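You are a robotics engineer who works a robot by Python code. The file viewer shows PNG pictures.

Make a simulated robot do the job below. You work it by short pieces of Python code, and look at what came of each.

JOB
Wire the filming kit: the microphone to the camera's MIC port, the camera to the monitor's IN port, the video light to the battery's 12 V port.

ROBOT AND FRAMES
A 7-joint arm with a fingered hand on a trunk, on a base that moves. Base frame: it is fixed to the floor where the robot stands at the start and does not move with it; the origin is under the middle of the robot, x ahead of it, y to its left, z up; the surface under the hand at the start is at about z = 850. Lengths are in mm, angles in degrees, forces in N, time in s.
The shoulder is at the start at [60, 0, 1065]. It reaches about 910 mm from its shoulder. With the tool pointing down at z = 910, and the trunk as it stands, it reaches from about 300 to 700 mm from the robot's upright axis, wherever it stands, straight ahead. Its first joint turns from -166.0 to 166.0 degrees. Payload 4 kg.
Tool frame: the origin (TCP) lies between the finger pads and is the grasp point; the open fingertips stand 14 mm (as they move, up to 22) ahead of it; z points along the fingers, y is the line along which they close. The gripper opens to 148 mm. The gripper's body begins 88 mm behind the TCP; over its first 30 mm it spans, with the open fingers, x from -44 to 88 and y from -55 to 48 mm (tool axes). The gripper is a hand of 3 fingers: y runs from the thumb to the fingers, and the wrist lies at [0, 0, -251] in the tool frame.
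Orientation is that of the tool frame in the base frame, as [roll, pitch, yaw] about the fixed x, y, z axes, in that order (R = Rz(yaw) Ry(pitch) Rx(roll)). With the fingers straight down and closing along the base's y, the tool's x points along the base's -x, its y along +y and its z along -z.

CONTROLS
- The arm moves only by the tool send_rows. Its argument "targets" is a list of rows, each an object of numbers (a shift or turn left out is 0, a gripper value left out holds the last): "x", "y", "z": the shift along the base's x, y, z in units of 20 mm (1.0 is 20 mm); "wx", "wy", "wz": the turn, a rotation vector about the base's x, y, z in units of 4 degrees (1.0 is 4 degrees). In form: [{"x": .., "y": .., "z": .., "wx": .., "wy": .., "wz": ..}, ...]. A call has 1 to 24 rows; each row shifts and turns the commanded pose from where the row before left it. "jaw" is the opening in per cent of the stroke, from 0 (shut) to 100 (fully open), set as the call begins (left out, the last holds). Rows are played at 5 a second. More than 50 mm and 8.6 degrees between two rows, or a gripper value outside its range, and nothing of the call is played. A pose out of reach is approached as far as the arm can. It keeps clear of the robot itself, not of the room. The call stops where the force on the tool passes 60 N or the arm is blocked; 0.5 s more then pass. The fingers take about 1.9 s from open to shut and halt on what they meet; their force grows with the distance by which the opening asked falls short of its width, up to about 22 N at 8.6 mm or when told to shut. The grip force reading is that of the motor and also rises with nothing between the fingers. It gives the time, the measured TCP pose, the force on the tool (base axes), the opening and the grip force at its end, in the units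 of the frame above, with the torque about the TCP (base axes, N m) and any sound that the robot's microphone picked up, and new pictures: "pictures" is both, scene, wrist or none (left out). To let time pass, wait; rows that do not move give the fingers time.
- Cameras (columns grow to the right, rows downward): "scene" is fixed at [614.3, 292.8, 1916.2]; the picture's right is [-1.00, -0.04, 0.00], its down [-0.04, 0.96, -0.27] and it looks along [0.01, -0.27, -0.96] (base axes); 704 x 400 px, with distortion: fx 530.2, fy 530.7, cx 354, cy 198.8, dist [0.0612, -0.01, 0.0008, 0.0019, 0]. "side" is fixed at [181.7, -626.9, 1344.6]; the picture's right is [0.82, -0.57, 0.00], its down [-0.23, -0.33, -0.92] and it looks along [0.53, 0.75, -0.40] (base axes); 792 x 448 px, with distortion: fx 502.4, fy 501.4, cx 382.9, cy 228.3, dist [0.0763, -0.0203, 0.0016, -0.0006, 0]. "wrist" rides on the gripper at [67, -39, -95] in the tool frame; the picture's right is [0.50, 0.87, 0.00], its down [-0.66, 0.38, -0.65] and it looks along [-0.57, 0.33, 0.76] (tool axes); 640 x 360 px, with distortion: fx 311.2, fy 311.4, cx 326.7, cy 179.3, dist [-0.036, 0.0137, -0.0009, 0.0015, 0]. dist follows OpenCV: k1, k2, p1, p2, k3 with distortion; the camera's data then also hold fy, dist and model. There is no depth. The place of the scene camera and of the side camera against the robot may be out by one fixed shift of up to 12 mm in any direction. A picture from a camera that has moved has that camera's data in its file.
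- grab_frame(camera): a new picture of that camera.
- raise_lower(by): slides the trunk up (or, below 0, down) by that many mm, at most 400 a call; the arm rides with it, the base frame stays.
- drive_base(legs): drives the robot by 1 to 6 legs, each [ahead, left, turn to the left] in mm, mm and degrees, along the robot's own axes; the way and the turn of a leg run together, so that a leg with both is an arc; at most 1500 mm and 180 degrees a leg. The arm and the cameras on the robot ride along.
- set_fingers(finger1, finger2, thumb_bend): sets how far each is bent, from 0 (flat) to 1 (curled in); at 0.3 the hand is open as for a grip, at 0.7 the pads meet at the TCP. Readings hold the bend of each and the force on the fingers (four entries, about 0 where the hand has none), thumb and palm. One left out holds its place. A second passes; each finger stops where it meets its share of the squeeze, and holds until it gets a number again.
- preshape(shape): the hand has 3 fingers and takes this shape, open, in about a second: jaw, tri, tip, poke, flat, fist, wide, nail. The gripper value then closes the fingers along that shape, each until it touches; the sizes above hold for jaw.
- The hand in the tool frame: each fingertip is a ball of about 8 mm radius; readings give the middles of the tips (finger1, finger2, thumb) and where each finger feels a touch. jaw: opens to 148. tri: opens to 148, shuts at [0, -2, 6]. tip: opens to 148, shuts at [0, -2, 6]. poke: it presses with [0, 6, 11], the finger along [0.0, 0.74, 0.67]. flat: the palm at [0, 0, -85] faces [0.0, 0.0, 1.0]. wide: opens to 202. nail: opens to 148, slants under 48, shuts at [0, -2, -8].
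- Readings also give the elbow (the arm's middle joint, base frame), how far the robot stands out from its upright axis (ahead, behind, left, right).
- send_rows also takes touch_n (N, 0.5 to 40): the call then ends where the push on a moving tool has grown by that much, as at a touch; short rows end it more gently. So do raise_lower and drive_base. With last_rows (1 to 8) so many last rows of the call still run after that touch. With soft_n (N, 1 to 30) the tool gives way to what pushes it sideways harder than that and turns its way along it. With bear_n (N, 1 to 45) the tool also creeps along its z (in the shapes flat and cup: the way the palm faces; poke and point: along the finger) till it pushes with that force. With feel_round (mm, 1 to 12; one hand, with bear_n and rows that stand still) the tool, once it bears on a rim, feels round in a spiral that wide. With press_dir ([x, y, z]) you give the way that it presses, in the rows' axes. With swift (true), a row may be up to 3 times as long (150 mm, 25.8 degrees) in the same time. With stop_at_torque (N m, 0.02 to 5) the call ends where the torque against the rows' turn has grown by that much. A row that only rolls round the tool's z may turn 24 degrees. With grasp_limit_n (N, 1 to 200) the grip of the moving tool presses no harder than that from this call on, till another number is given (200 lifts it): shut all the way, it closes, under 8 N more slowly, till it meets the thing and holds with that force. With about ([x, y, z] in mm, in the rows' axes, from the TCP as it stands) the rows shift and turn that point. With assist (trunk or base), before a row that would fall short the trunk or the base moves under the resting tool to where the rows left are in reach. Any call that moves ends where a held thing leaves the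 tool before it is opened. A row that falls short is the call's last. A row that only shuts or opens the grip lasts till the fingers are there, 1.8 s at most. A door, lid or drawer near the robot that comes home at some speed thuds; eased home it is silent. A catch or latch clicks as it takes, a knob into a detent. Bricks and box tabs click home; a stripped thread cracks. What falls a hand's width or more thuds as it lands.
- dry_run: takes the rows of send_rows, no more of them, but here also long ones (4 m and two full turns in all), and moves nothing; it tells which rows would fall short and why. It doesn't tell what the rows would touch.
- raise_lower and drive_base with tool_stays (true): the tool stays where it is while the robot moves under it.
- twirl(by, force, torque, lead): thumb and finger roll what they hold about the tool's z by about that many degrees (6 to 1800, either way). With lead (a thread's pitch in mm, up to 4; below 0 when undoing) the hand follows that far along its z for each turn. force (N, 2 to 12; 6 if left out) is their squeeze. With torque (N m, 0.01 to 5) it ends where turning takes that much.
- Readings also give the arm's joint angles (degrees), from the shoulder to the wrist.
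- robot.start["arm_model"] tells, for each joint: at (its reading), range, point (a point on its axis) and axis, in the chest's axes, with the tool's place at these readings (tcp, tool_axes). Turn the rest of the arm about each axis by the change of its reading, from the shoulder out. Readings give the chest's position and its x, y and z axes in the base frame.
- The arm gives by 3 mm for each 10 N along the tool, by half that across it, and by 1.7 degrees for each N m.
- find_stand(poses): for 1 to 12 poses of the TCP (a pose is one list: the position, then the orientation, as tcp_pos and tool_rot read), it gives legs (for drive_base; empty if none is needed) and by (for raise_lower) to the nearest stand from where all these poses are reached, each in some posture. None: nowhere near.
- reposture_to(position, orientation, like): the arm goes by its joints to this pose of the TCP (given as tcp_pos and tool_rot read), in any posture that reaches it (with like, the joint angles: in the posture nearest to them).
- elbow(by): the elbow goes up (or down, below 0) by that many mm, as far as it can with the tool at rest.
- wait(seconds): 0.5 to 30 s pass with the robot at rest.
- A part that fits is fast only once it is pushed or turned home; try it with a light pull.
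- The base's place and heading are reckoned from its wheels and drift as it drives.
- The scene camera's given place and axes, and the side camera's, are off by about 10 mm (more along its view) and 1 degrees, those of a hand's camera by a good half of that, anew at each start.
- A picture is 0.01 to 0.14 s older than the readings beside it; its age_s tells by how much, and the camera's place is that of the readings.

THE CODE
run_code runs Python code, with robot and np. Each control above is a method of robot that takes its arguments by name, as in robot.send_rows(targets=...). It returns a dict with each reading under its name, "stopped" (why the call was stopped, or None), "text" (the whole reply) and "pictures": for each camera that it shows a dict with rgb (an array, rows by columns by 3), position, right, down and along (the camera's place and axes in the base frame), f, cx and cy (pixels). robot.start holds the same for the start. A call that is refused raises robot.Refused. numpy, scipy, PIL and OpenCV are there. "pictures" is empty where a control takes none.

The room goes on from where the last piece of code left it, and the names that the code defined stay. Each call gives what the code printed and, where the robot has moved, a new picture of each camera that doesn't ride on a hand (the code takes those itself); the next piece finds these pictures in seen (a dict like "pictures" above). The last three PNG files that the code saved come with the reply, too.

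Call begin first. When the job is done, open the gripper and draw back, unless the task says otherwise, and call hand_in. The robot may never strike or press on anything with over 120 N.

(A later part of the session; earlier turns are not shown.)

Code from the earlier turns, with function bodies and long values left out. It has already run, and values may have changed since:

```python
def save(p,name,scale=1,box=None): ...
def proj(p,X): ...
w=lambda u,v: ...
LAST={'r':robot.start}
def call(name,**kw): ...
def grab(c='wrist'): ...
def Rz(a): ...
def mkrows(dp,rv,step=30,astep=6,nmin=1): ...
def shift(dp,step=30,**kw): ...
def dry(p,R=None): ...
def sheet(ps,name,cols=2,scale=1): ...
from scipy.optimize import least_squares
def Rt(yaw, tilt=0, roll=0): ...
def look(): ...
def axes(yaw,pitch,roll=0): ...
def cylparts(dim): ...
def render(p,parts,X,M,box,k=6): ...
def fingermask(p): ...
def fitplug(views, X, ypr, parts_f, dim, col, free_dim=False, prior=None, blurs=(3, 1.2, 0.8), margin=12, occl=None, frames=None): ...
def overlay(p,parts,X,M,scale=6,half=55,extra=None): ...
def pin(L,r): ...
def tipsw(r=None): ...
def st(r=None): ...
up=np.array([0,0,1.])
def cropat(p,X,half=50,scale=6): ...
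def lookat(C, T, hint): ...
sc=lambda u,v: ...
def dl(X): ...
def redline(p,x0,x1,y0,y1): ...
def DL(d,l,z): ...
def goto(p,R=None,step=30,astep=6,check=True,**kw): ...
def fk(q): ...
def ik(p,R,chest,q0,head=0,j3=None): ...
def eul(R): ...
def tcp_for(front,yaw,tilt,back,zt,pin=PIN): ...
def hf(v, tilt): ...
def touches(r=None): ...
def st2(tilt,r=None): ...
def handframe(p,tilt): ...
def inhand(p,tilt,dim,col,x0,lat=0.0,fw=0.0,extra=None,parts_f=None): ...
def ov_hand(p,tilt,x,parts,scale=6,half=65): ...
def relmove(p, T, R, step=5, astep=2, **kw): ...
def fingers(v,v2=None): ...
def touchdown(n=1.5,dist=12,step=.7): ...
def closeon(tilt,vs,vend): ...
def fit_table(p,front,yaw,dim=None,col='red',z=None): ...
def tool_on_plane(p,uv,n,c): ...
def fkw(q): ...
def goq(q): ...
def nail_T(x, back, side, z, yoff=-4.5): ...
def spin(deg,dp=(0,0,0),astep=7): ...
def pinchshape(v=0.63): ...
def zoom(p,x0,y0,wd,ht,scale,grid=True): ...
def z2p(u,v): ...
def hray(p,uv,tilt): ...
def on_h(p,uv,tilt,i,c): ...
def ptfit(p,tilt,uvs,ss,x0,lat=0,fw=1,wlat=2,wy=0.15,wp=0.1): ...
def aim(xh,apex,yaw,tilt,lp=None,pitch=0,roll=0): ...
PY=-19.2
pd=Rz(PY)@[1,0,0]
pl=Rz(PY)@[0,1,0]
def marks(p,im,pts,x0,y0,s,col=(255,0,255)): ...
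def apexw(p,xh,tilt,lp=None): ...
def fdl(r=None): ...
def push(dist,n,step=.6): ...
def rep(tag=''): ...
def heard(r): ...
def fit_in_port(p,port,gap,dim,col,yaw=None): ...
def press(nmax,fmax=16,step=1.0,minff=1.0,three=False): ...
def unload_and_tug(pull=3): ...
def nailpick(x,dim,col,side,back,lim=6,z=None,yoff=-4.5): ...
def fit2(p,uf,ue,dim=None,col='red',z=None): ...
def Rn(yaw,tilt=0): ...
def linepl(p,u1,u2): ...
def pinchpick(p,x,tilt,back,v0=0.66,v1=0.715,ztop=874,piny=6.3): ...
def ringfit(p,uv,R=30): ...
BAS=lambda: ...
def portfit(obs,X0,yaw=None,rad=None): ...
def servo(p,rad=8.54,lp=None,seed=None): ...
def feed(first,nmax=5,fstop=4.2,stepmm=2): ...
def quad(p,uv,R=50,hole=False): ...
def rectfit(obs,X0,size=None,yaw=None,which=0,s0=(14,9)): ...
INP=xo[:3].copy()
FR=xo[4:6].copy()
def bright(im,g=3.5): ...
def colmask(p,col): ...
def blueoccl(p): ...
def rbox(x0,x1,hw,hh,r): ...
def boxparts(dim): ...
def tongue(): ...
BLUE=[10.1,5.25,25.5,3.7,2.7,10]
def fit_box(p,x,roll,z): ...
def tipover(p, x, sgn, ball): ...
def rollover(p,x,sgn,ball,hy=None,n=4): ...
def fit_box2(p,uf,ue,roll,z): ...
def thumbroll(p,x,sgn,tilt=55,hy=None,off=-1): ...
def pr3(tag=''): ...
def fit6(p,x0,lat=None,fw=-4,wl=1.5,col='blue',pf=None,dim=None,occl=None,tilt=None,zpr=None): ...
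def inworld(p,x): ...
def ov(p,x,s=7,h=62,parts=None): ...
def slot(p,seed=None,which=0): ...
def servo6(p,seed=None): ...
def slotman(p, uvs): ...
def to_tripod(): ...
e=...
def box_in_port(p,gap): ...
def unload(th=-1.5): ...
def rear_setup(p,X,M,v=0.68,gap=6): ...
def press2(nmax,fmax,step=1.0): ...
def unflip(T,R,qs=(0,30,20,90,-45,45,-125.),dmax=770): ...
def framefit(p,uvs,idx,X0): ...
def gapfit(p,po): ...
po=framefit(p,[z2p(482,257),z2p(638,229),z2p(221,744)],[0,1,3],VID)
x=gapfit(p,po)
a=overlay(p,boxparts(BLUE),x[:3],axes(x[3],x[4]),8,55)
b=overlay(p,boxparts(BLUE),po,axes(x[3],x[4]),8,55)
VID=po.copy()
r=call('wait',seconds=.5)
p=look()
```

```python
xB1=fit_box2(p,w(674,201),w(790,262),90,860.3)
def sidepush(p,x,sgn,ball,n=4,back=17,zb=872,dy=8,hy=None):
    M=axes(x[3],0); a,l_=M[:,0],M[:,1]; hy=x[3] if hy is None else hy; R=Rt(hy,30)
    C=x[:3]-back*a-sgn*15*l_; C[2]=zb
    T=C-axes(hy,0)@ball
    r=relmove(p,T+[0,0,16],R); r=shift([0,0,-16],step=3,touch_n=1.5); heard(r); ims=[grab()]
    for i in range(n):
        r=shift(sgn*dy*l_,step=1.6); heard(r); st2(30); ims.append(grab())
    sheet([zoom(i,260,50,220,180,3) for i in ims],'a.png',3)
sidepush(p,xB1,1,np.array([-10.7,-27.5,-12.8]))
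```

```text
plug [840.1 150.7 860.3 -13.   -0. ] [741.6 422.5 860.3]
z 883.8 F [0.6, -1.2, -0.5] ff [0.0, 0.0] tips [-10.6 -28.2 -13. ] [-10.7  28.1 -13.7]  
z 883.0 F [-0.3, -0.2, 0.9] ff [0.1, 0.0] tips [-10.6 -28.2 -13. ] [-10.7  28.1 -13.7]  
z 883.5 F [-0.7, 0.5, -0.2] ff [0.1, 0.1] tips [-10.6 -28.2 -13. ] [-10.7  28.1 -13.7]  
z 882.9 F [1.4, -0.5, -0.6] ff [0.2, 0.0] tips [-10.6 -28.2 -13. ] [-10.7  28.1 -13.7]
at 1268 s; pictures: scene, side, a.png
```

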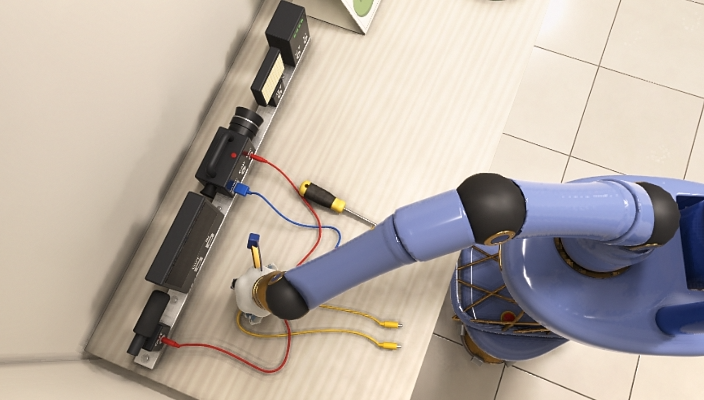

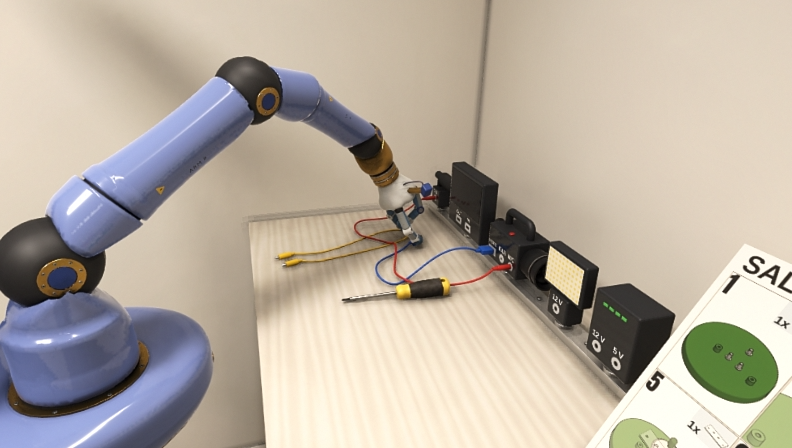

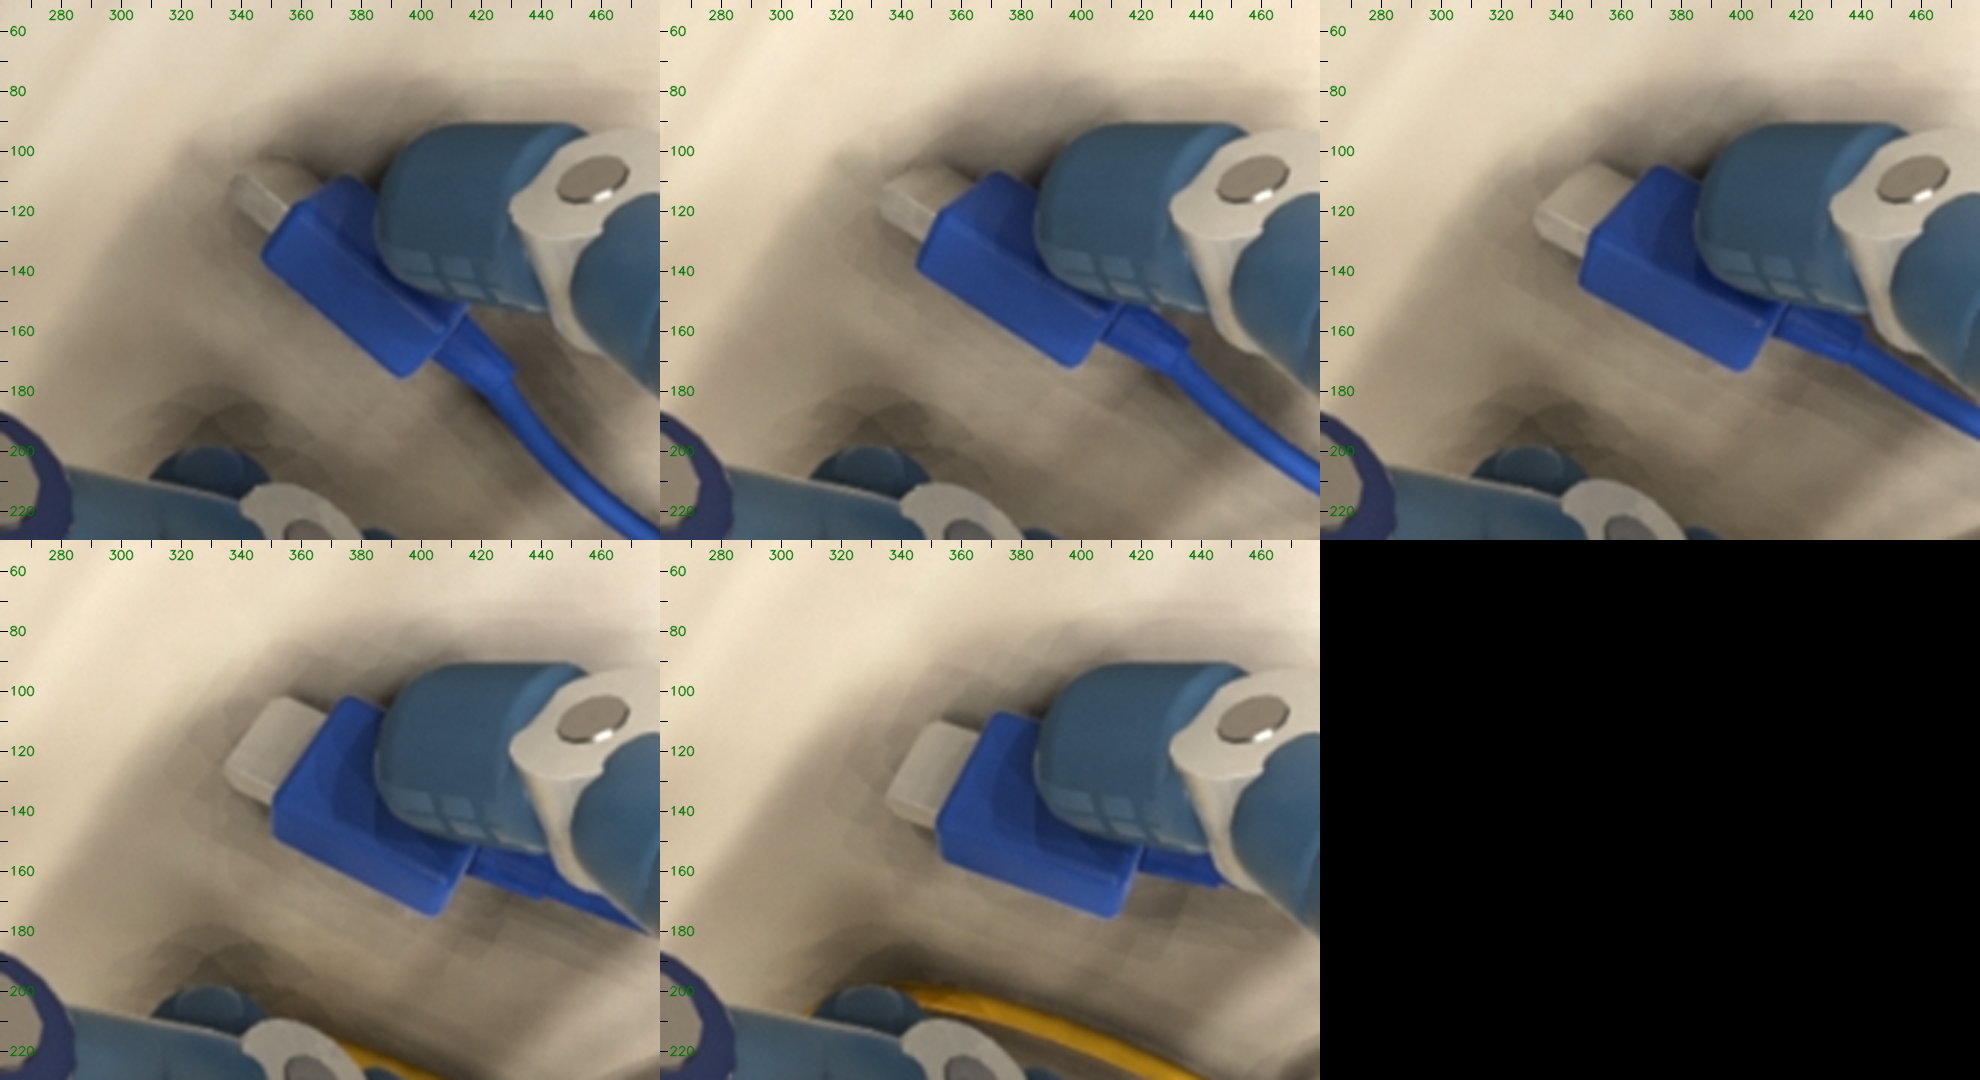

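```python
ims=[]
lv=axes(-3,0)[:,1]
for i in range(3):
    r=shift(5.5*lv+0.3*up,step=1.2,touch_n=3); heard(r); r=call('wait',seconds=1); st2(30); ims.append(grab())
sheet([zoom(i,280,60,220,180,3) for i in ims],'a.png',3)
```

```text
z 882.9 F [0.37, -0.16, 0.17] ff [0.2, 0.0] tips [-10.6 -28.2 -13. ] [-10.7  28.1 -13.7]  
z 884.9 F [-0.01, -0.08, 0.29] ff [0.1, 0.1] tips [-10.6 -28.2 -13. ] [-10.7  28.1 -13.7]  
z 884.7 F [-0.05, -0.22, -0.04] ff [0.1, 0.1] tips [-10.4 -27.9 -13. ] [-10.7  28.1 -13.7]
at 1276 s; pictures: scene, side, a.png
```

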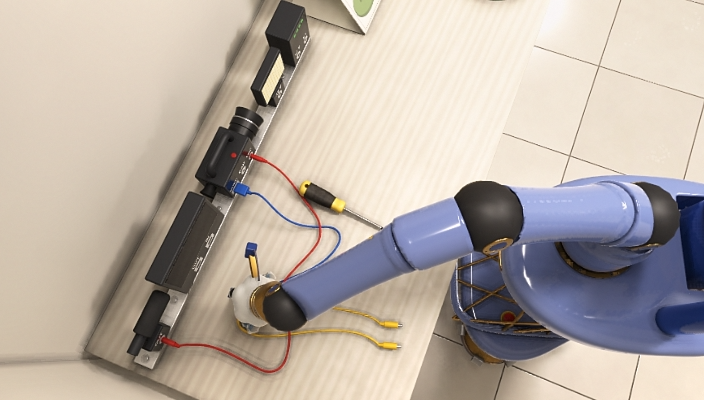

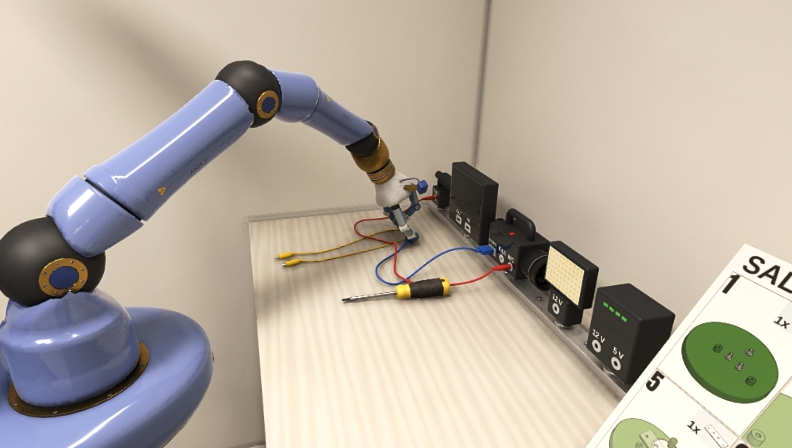

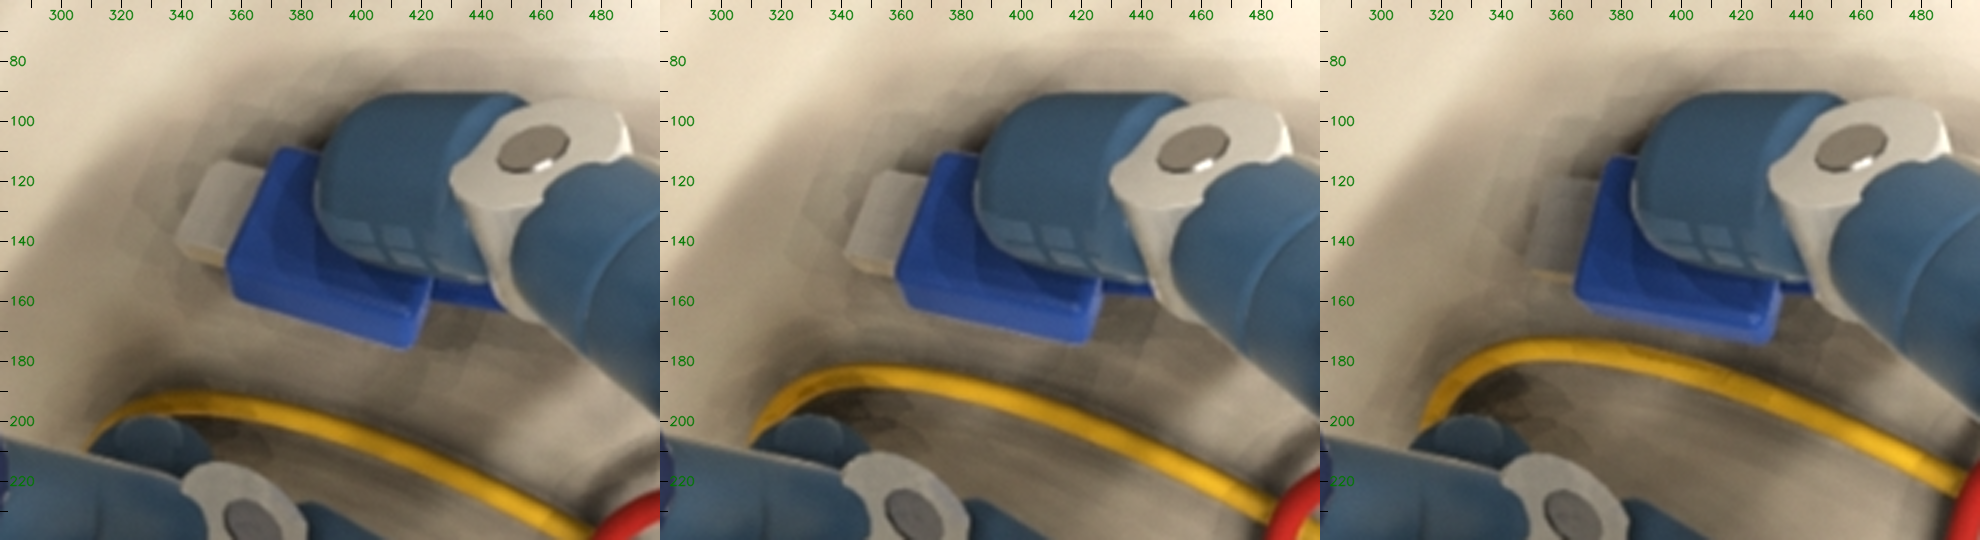

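```python
ims=[]
lv=axes(15,0)[:,1]; fv=axes(15,0)[:,0]
for dy,dx,dz in [(6,-1,5.5),(4,0,-.5),(2,0,-3),(0,0,-4)]:
    r=shift(dy*lv+dx*fv+dz*up,step=1.2,touch_n=2); heard(r); r=call('wait',seconds=.7); st2(30); ims.append(grab())
sheet([zoom(i,280,60,220,180,3) for i in ims],'a.png',2)
```

```text
z 890.9 F [0.11, -0.36, 0.17] ff [0.0, 0.0] tips [-11.3 -27.2 -13.3] [-10.7  28.1 -13.7]  
z 890.9 F [-0.09, 0.45, 0.24] ff [0.1, 0.0] tips [-10.2 -27.1 -13. ] [-10.7  28.1 -13.7]  
z 887.1 F [-0.01, 0.23, 0.2] ff [0.0, 0.0] tips [-10.2 -27.1 -13. ] [-10.7  28.1 -13.7]  
z 884.3 F [0.44, -0.05, 2.2] ff [3.8, 0.0] tips [-10.6 -28.9 -13.4] [-10.7  28.1 -13.7] touch [ -9.6 -24.9 -22.3] - -
at 1284 s; pictures: scene, side, a.png
```

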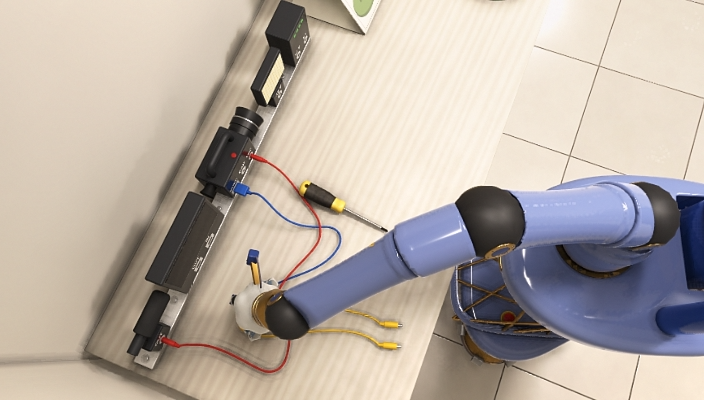

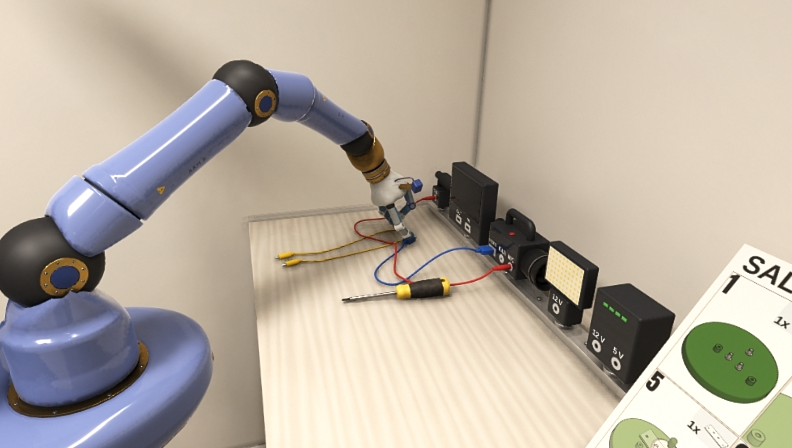

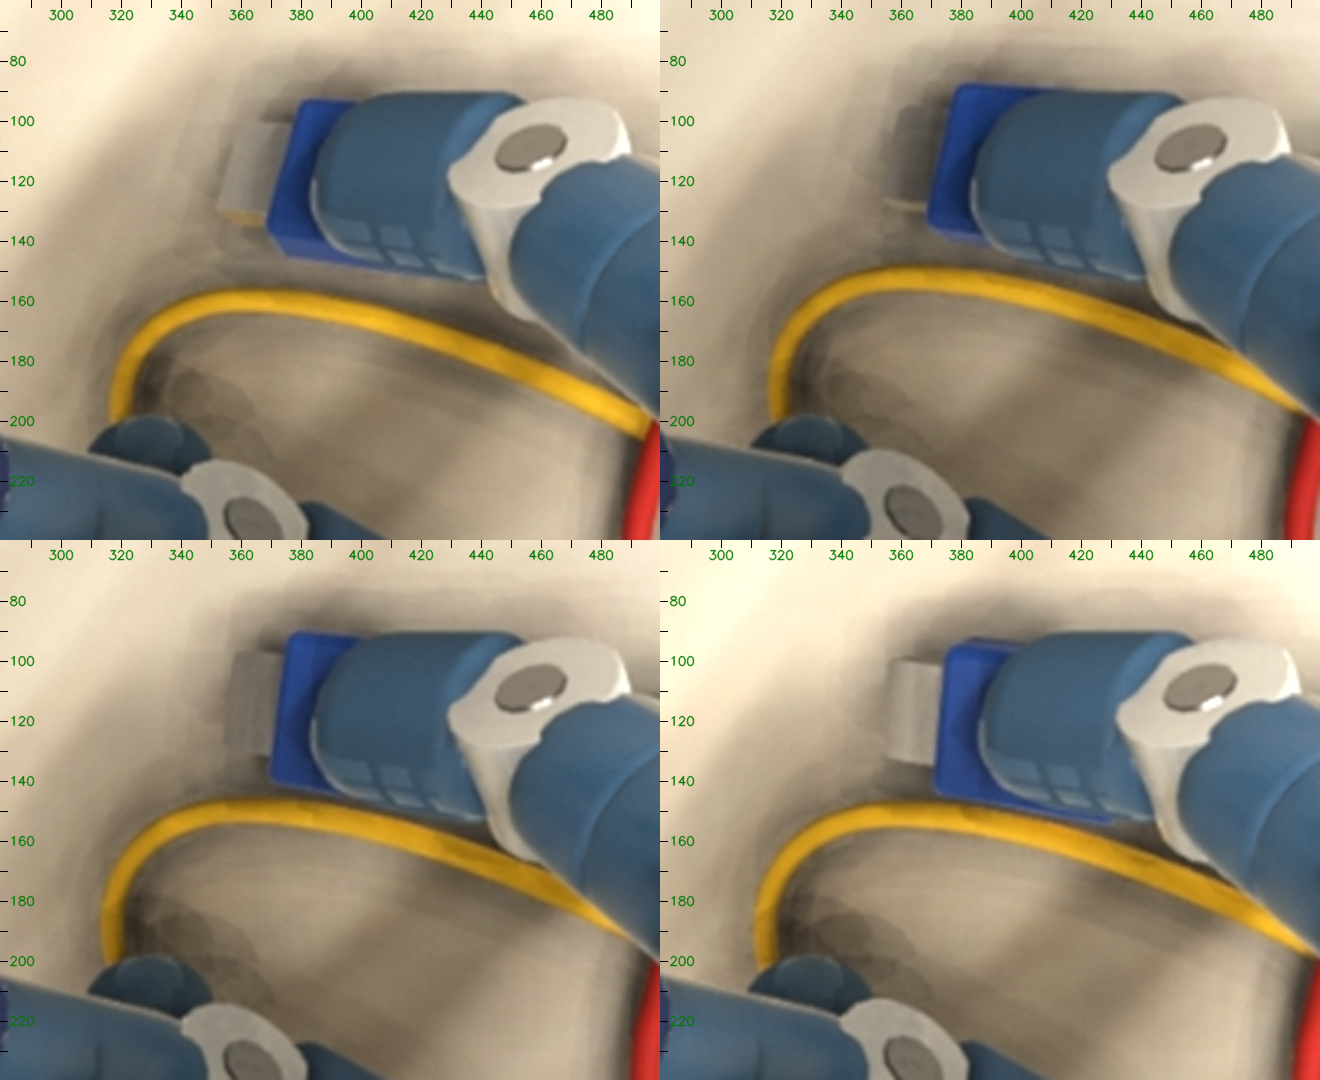

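```python
r=call('wait',seconds=10); st2(30); ims=[grab()]
for dz in (2.5,3,4):
    r=shift(dz*up,step=.8); r=call('wait',seconds=1); st2(30); ims.append(grab())
sheet([zoom(i,300,70,180,120,4) for i in ims],'a.png',2)
```

```text
z 883.3 F [-0.01, 0.08, 0.81] ff [0.0, 0.0] tips [  0.1 -27.8 -10.2] [-10.7  28.1 -13.7]  
z 886.0 F [-0.16, 0.06, 0.0] ff [0.0, 0.0] tips [  0.1 -27.8 -10.2] [-10.7  28.1 -13.7]  
z 889.2 F [0.12, 0.22, -0.01] ff [0.0, 0.1] tips [  0.1 -27.8 -10.2] [-10.7  28.1 -13.7]  
z 893.2 F [0.03, 0.15, -0.02] ff [0.0, 0.0] tips [  0.1 -27.8 -10.2] [-10.7  28.1 -13.7]
at 1300 s; pictures: scene, side, a.png
```

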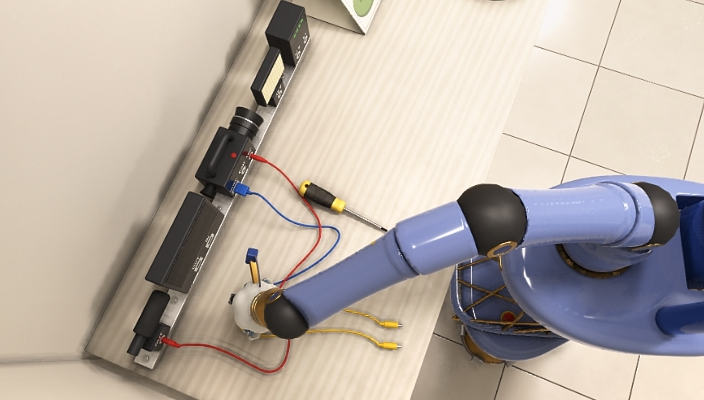

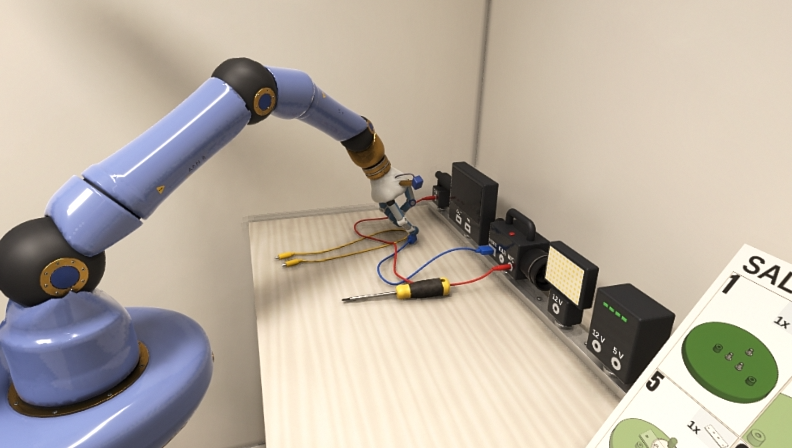

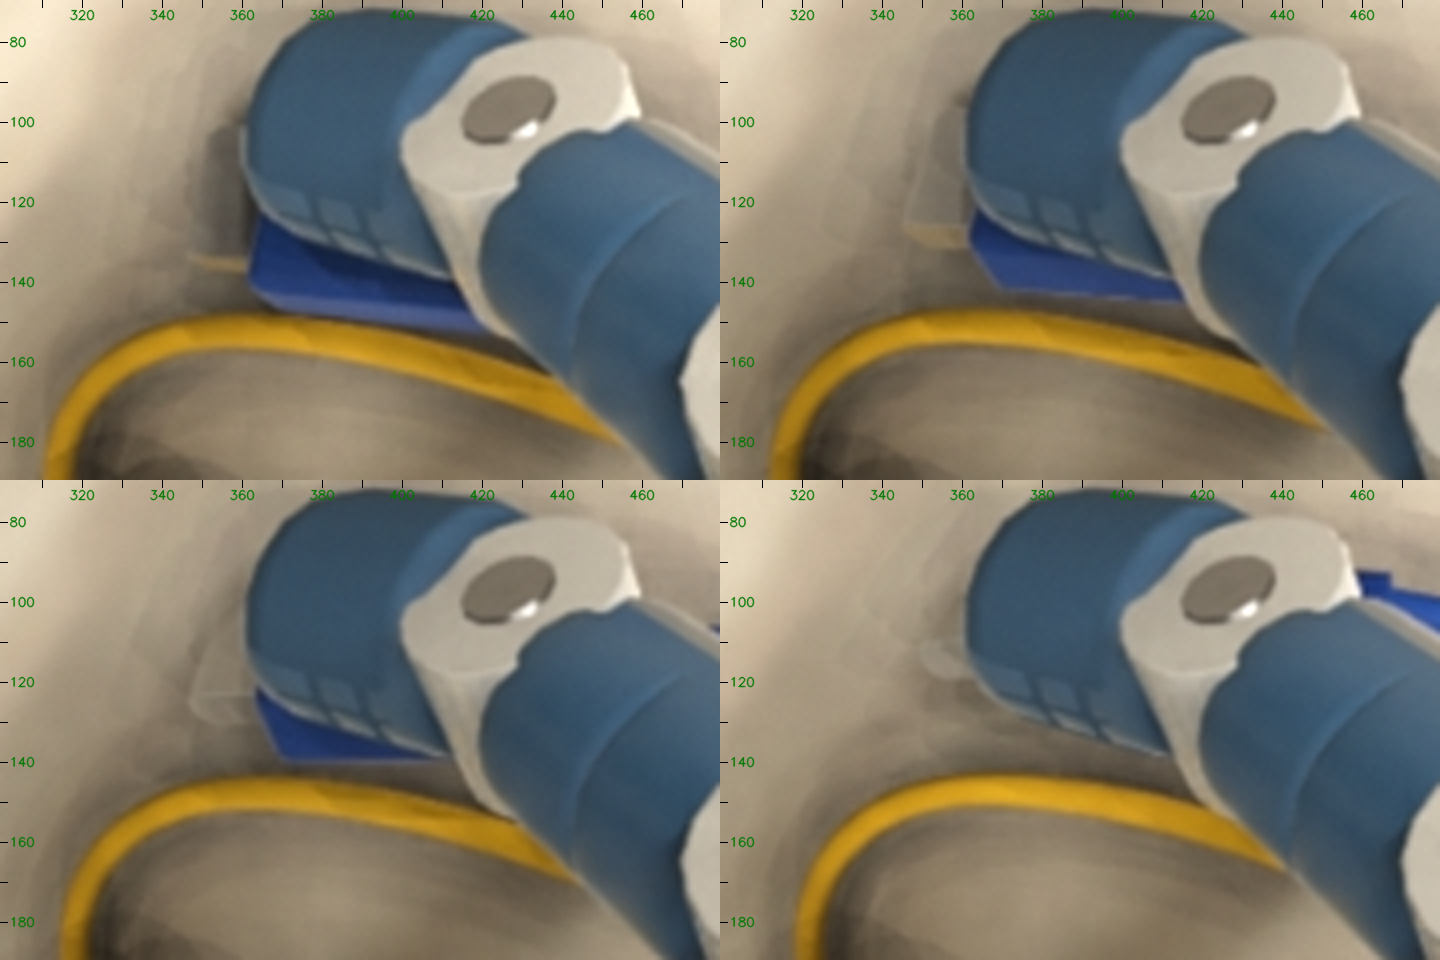

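```python
r=shift(20*up,step=4); r=goto(DL(690,450,980),Rt(-10,30),step=15); r=pinchshape(0.58); st2(30)
r=goto(DL(700,480,918),Rt(-5,30),step=15); r=call('wait',seconds=.5); p=look(); save(p,'a.png',2); print(r['joint angles'])
```

```text
z 980.2 F [-0.18, -0.18, -0.06] ff [0.1, 0.0] tips [-10.8 -27.6 -13.3] [-11.2  27.9 -13.8]  
[-5.1, 45.8, 20.1, 76.5, -42.5, 37.7, -129.7]
at 1312 s; pictures: scene, side, a.png
```

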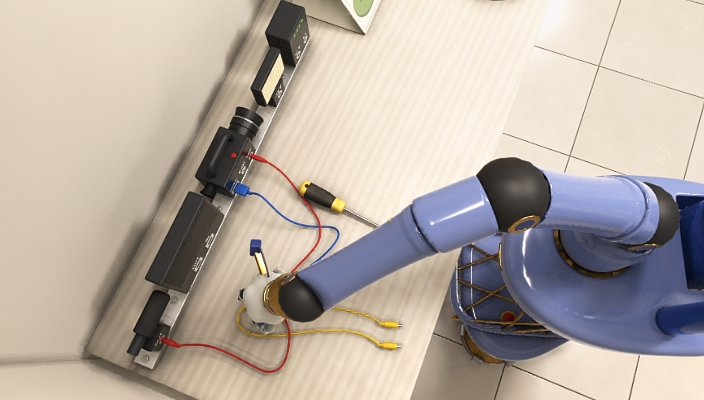

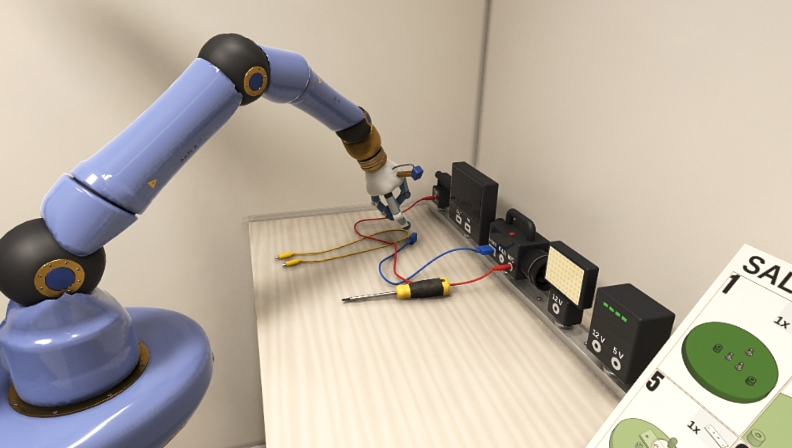

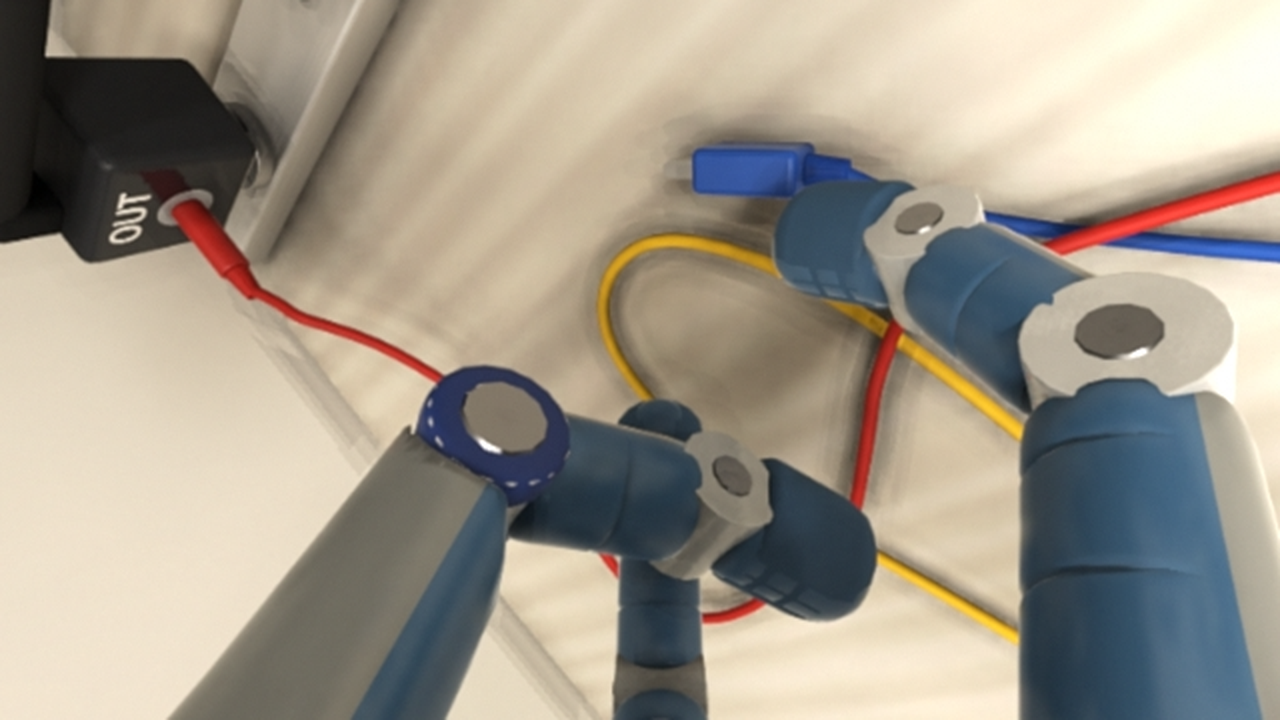

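```python
xB1=fit_box2(p,w(700,169),w(850,168),90,860.3)
r=call('send_rows',targets=[{}],grasp_limit_n=10); r=fingers(0.63)
hy=xB1[3]-7
R=Rt(hy,30); T=xB1[:3]-15*axes(xB1[3],0)[:,0]-axes(hy,0)@[-1,0,0]; T[2]=897; print(dry(T,R))
r=relmove(p,T,R); r=call('wait',seconds=.5); print(r['joint angles']); p=look(); xB1=fit_box(p,xB1,90,860.3); print(xB1)
ims=[zoom(p,240,60,220,200,3)]
T=xB1[:3]-15*axes(xB1[3],0)[:,0]-axes(hy,0)@[-1,0,0]; T[2]=878
r=relmove(p,T,R,3,touch_n=2); heard(r); r=fingers(0.715); st2(30); r=shift([0,0,5],step=1.5); st2(30); ims.append(zoom(grab(),240,60,220,200,3))
sheet(ims,'a.png')
```

```text
plug [845.4 204.  860.3  31.4   0.1] [728.8 474.5 860.3]
every row is in reach
fingertips at the last pose, as now bent (base frame): [[835.0, 177.0, 887.0], [819.0, 211.0, 887.0], [792.0, 178.0, 917.0]]
[15.8, 53.3, 41.9, 76.9, -42.8, 33.6, -169.0]
[846.3 202.8 860.3  32.   -1.1]
z 878.8 F [0.34, 0.08, 0.03] ff [1.5, 1.7] tips [ -1.6 -11.7  -9. ] [-2.  12.4 -9.6] touch [ -3.1  -5.6 -10.1] [-2.1  5.  -9. ] -  
z 882.0 F [0.3, -0.1, 0.3] ff [2.7, 2.8] tips [ -1.5 -12.9  -9.9] [-1.4 10.5 -9.4] touch [ -2.8  -6.  -10. ] [-1.   5.1 -9.4] -
at 1321 s; pictures: scene, side, a.png
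```

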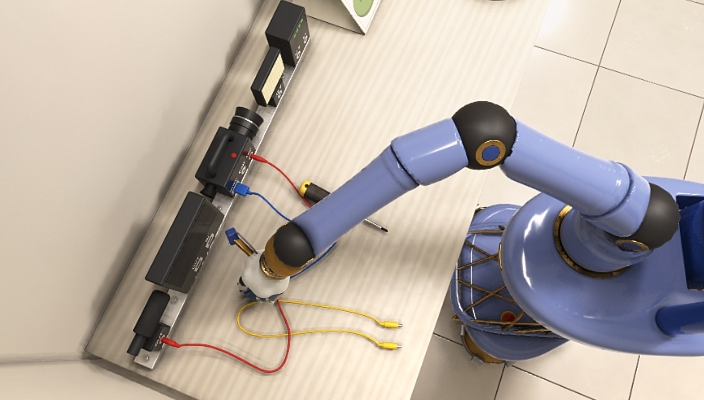

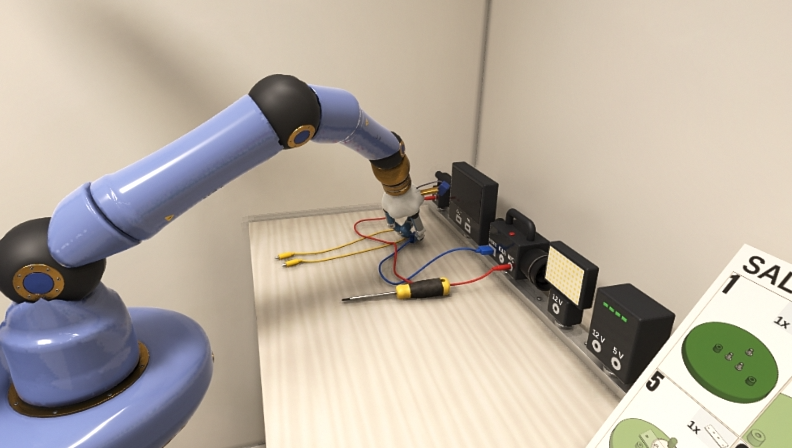

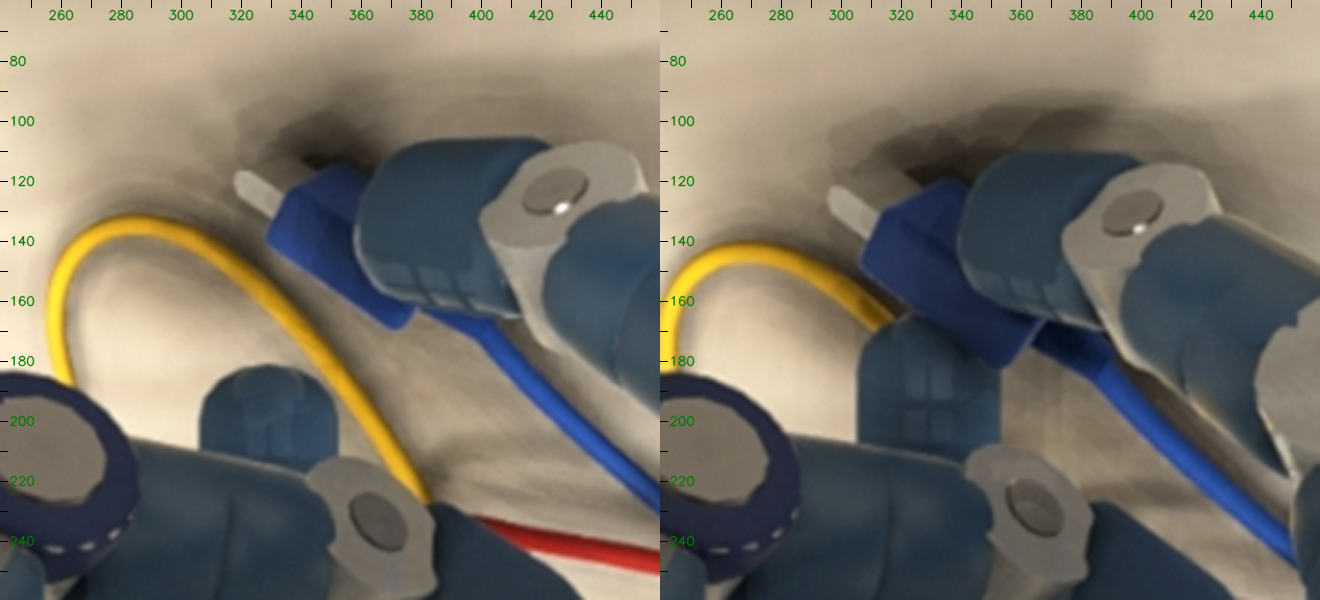

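```python
r=goto(DL(735,428,883),Rt(-24,30),step=3,astep=2.5); st2(30); ims=[zoom(grab(),240,60,220,200,3)]
r=touchdown(1.0,7,.5); st2(30); r=fingers(0.60); r=call('wait',seconds=.5); ims.append(zoom(grab(),240,60,220,200,3))
r=shift(26*up,step=4); r=shift(-12*pd+8*up,step=6); r=call('wait',seconds=.5); p=look(); ims.append(zoom(p,240,60,220,200,3)); sheet(ims,'a.png',3); save(p,'b.png',2)
```

```text
z 884.9 F [0.5, 0.7, -1.1] ff [2.9, 2.9] tips [ -1.5 -12.9  -9.9] [ -2.3  10.8 -10.1] touch [ -1.6  -5.5 -10.4] [-1.   4.9 -9.4] -  
z 879.1 F [0.5, -0.1, 0.3] ff [3.0, 3.1] tips [ -1.5 -12.9  -9.9] [ -1.   11.3 -10.6] touch [ -1.6  -6.7 -11.2] [ -0.9   4.7 -10. ] - stopped in row 13: the force on the tool
at 1334 s; pictures: scene, side, a.png, b.png
```

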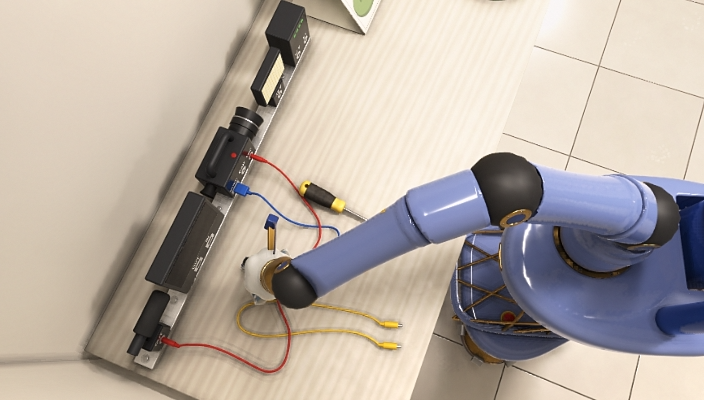

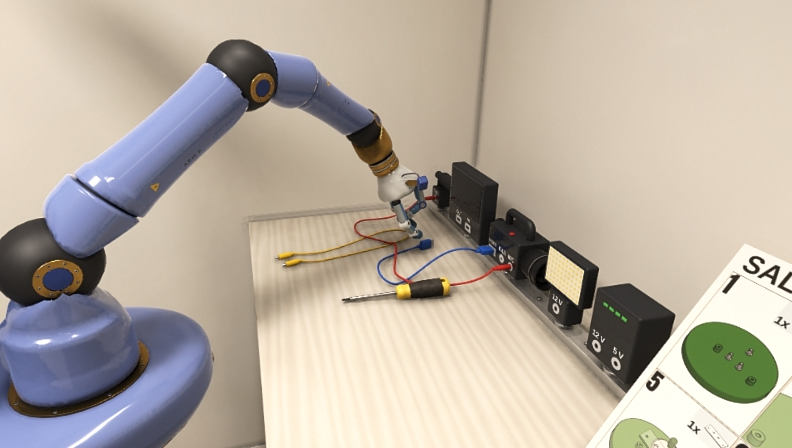

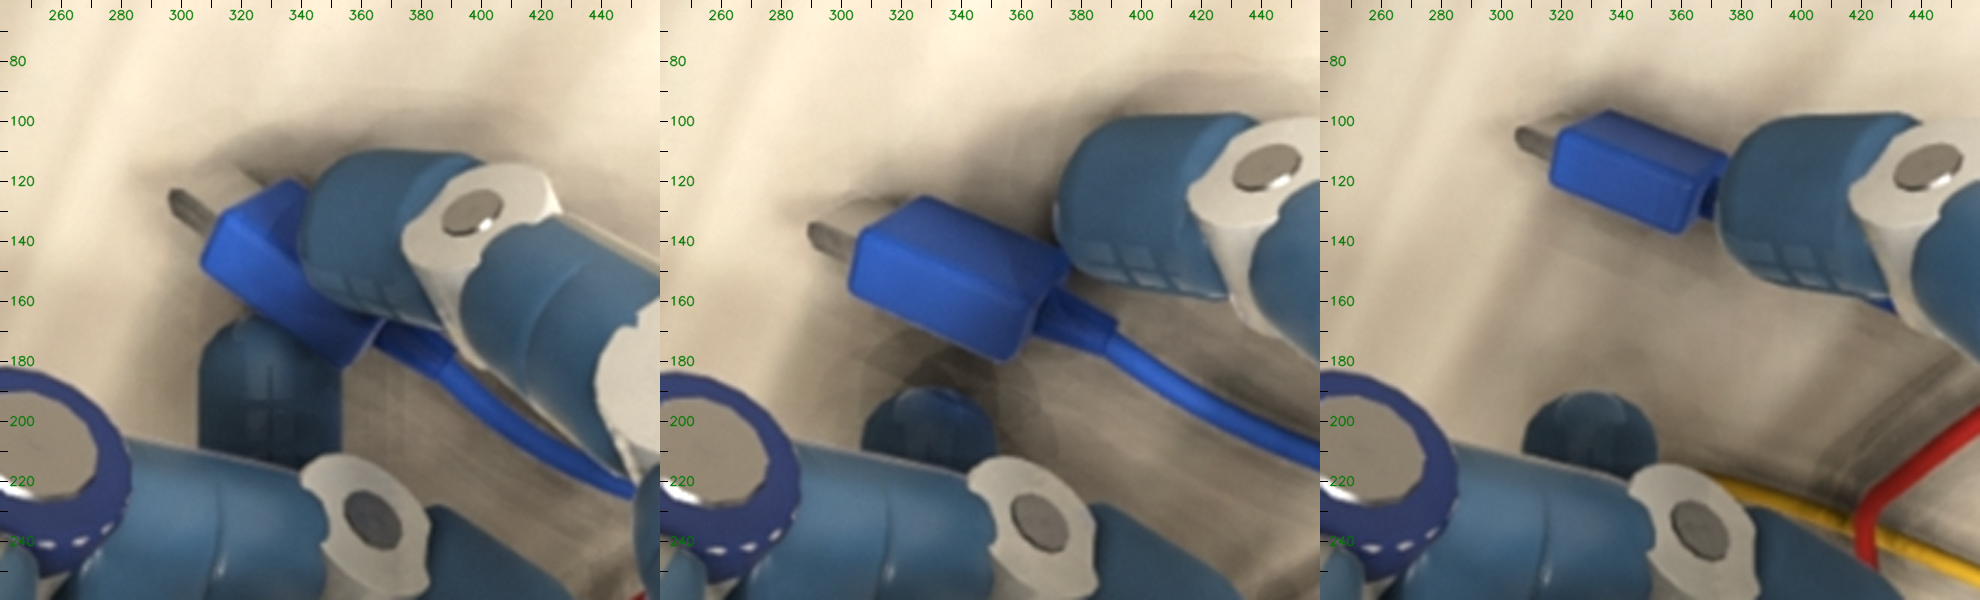

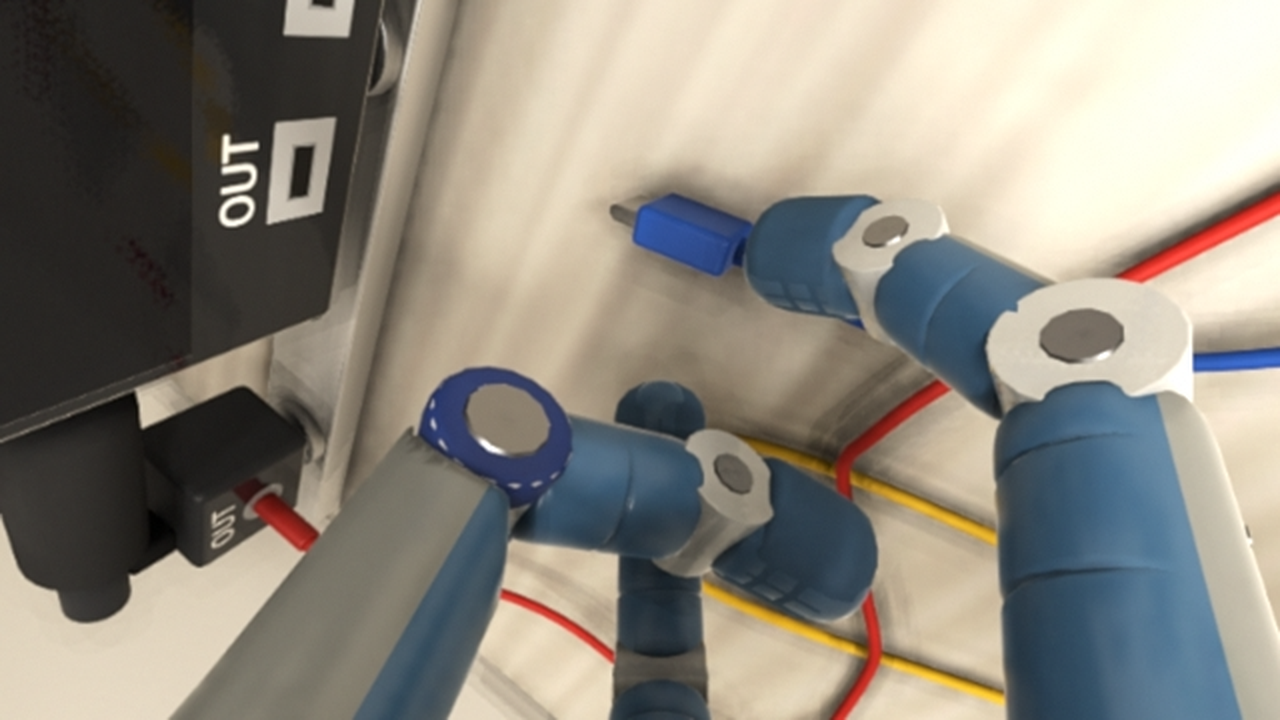

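```python
xB1=fit_box2(p,w(652,214),w(770,260),90,860.3)
r=goto(DL(700,420,975),Rt(-8,45),step=14,astep=4)
r=call('preshape',shape='poke'); r=call('wait',seconds=2.5); r=call('send_rows',targets=[{}],grasp_limit_n=200)
r=fingers(0.55); r=call('wait',seconds=2); r=fingers(0.595); TILT=45; r=call('send_rows',targets=[{}],grasp_limit_n=16); pr3()
hy=xB1[3]-2; R=Rt(hy,45); T=xB1[:3]-30*axes(xB1[3],0)[:,0]; T[2]=900
r=goto(T+[0,0,20],R,step=14); r=goto(T,R,step=6); r=call('wait',seconds=.5); p=look(); xB1=fit_box(p,xB1,90,860.3); print(xB1,r['joint angles'])
save(overlay(p,boxparts(BLUE)+tongue(),xB1[:3],axes(xB1[3],xB1[4],90),5,80),'a.png')
```

```text
plug [850.6 153.1 860.3  -4.5   0.1] [750.7 428.2 860.3]
 z 975.0 F [-0.2  0.5 -0.2] ff [0. 0. 0.] tips [ -5.7 -25.2 -14.2] [ -6.   24.2 -13.6] [ 3.7  0.1 -3.6] touch 
[851.6 153.8 860.3  -4.3  -0.4] [-12.8, 40.0, 0.5, 96.8, -90.6, 14.4, -75.3]
at 1347 s; pictures: scene, side, a.png
```

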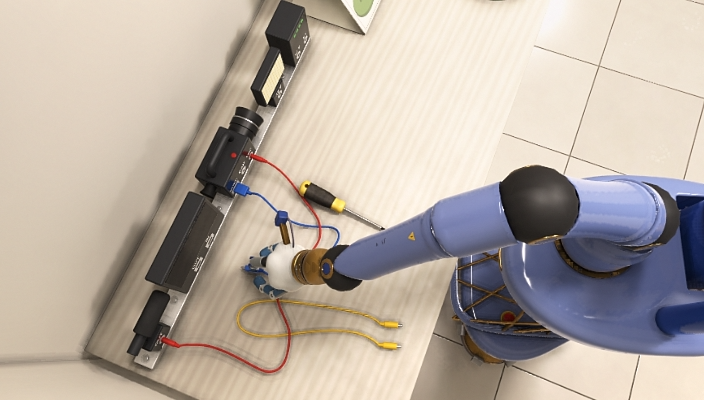

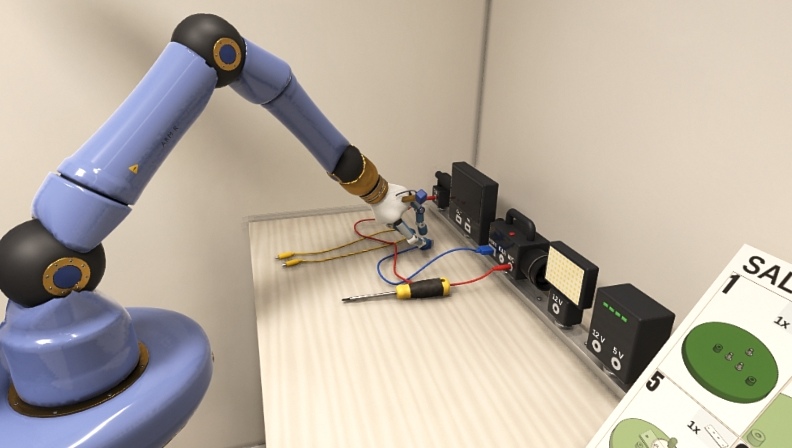

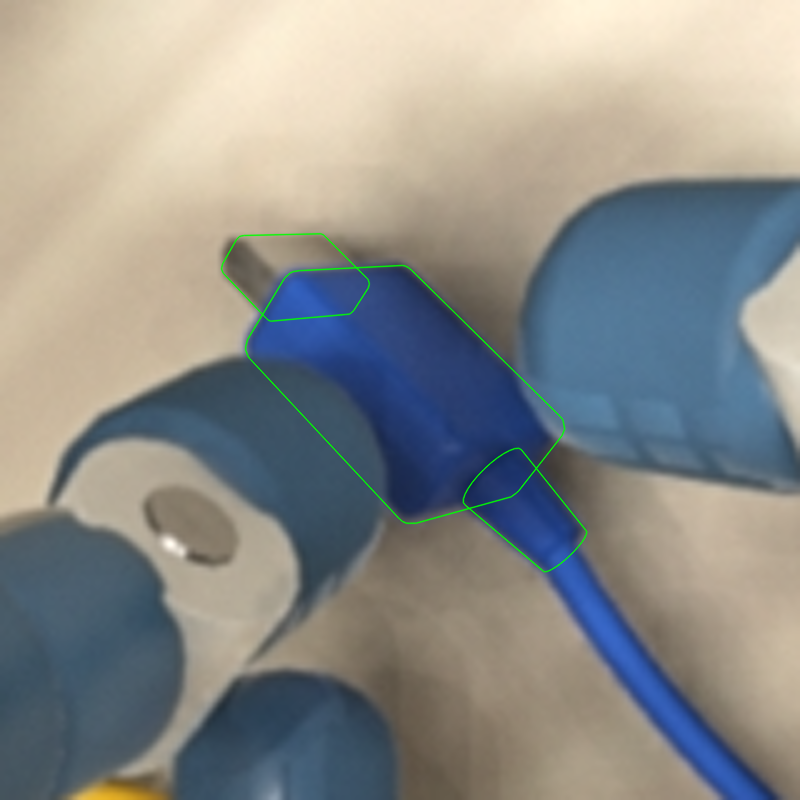

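```python
M=axes(xB1[3],0); a,l_=M[:,0],M[:,1]
T=xB1[:3]-17*a+1.0*l_; T[2]=887
r=relmove(p,T,R,3,touch_n=2); r=touchdown(1.5,9.6,.5); pr3(); ims=[grab()]
rows=sum([mkrows(-dy*l_+dz*up,[0,0,0],20) for dy,dz in [(7,-.3),(7,-.2),(4.5,-2.3),(1.5,-2.7)]],[])
r=call('send_rows',targets=rows); pr3(); p=look(); ims.append(p)
sheet([zoom(i,260,80,180,170,4) for i in ims],'a.png')
```

```text
z 882.8 F [-0.4 -0.4  1.3] ff [0.1 0.  1.5] tips [ -5.7 -25.2 -14.2] [ -6.   24.2 -13.6] [ 3.7  0.1 -3.6] touch None None [  5.    0.3 -10.3] stopped in row 15: the force on the tool chan
 z 878.1 F [-0.8 -0.2  5.4] ff [0.  2.3 3.7] tips [ -5.7 -25.2 -14.2] [ -4.8  24.6 -14.3] [ 5.7 -0.8 -4.2] touch None [ -4.3  21.1 -18. ] [10.3  4.7 -8.8]
at 1354 s; pictures: scene, side, a.png
```

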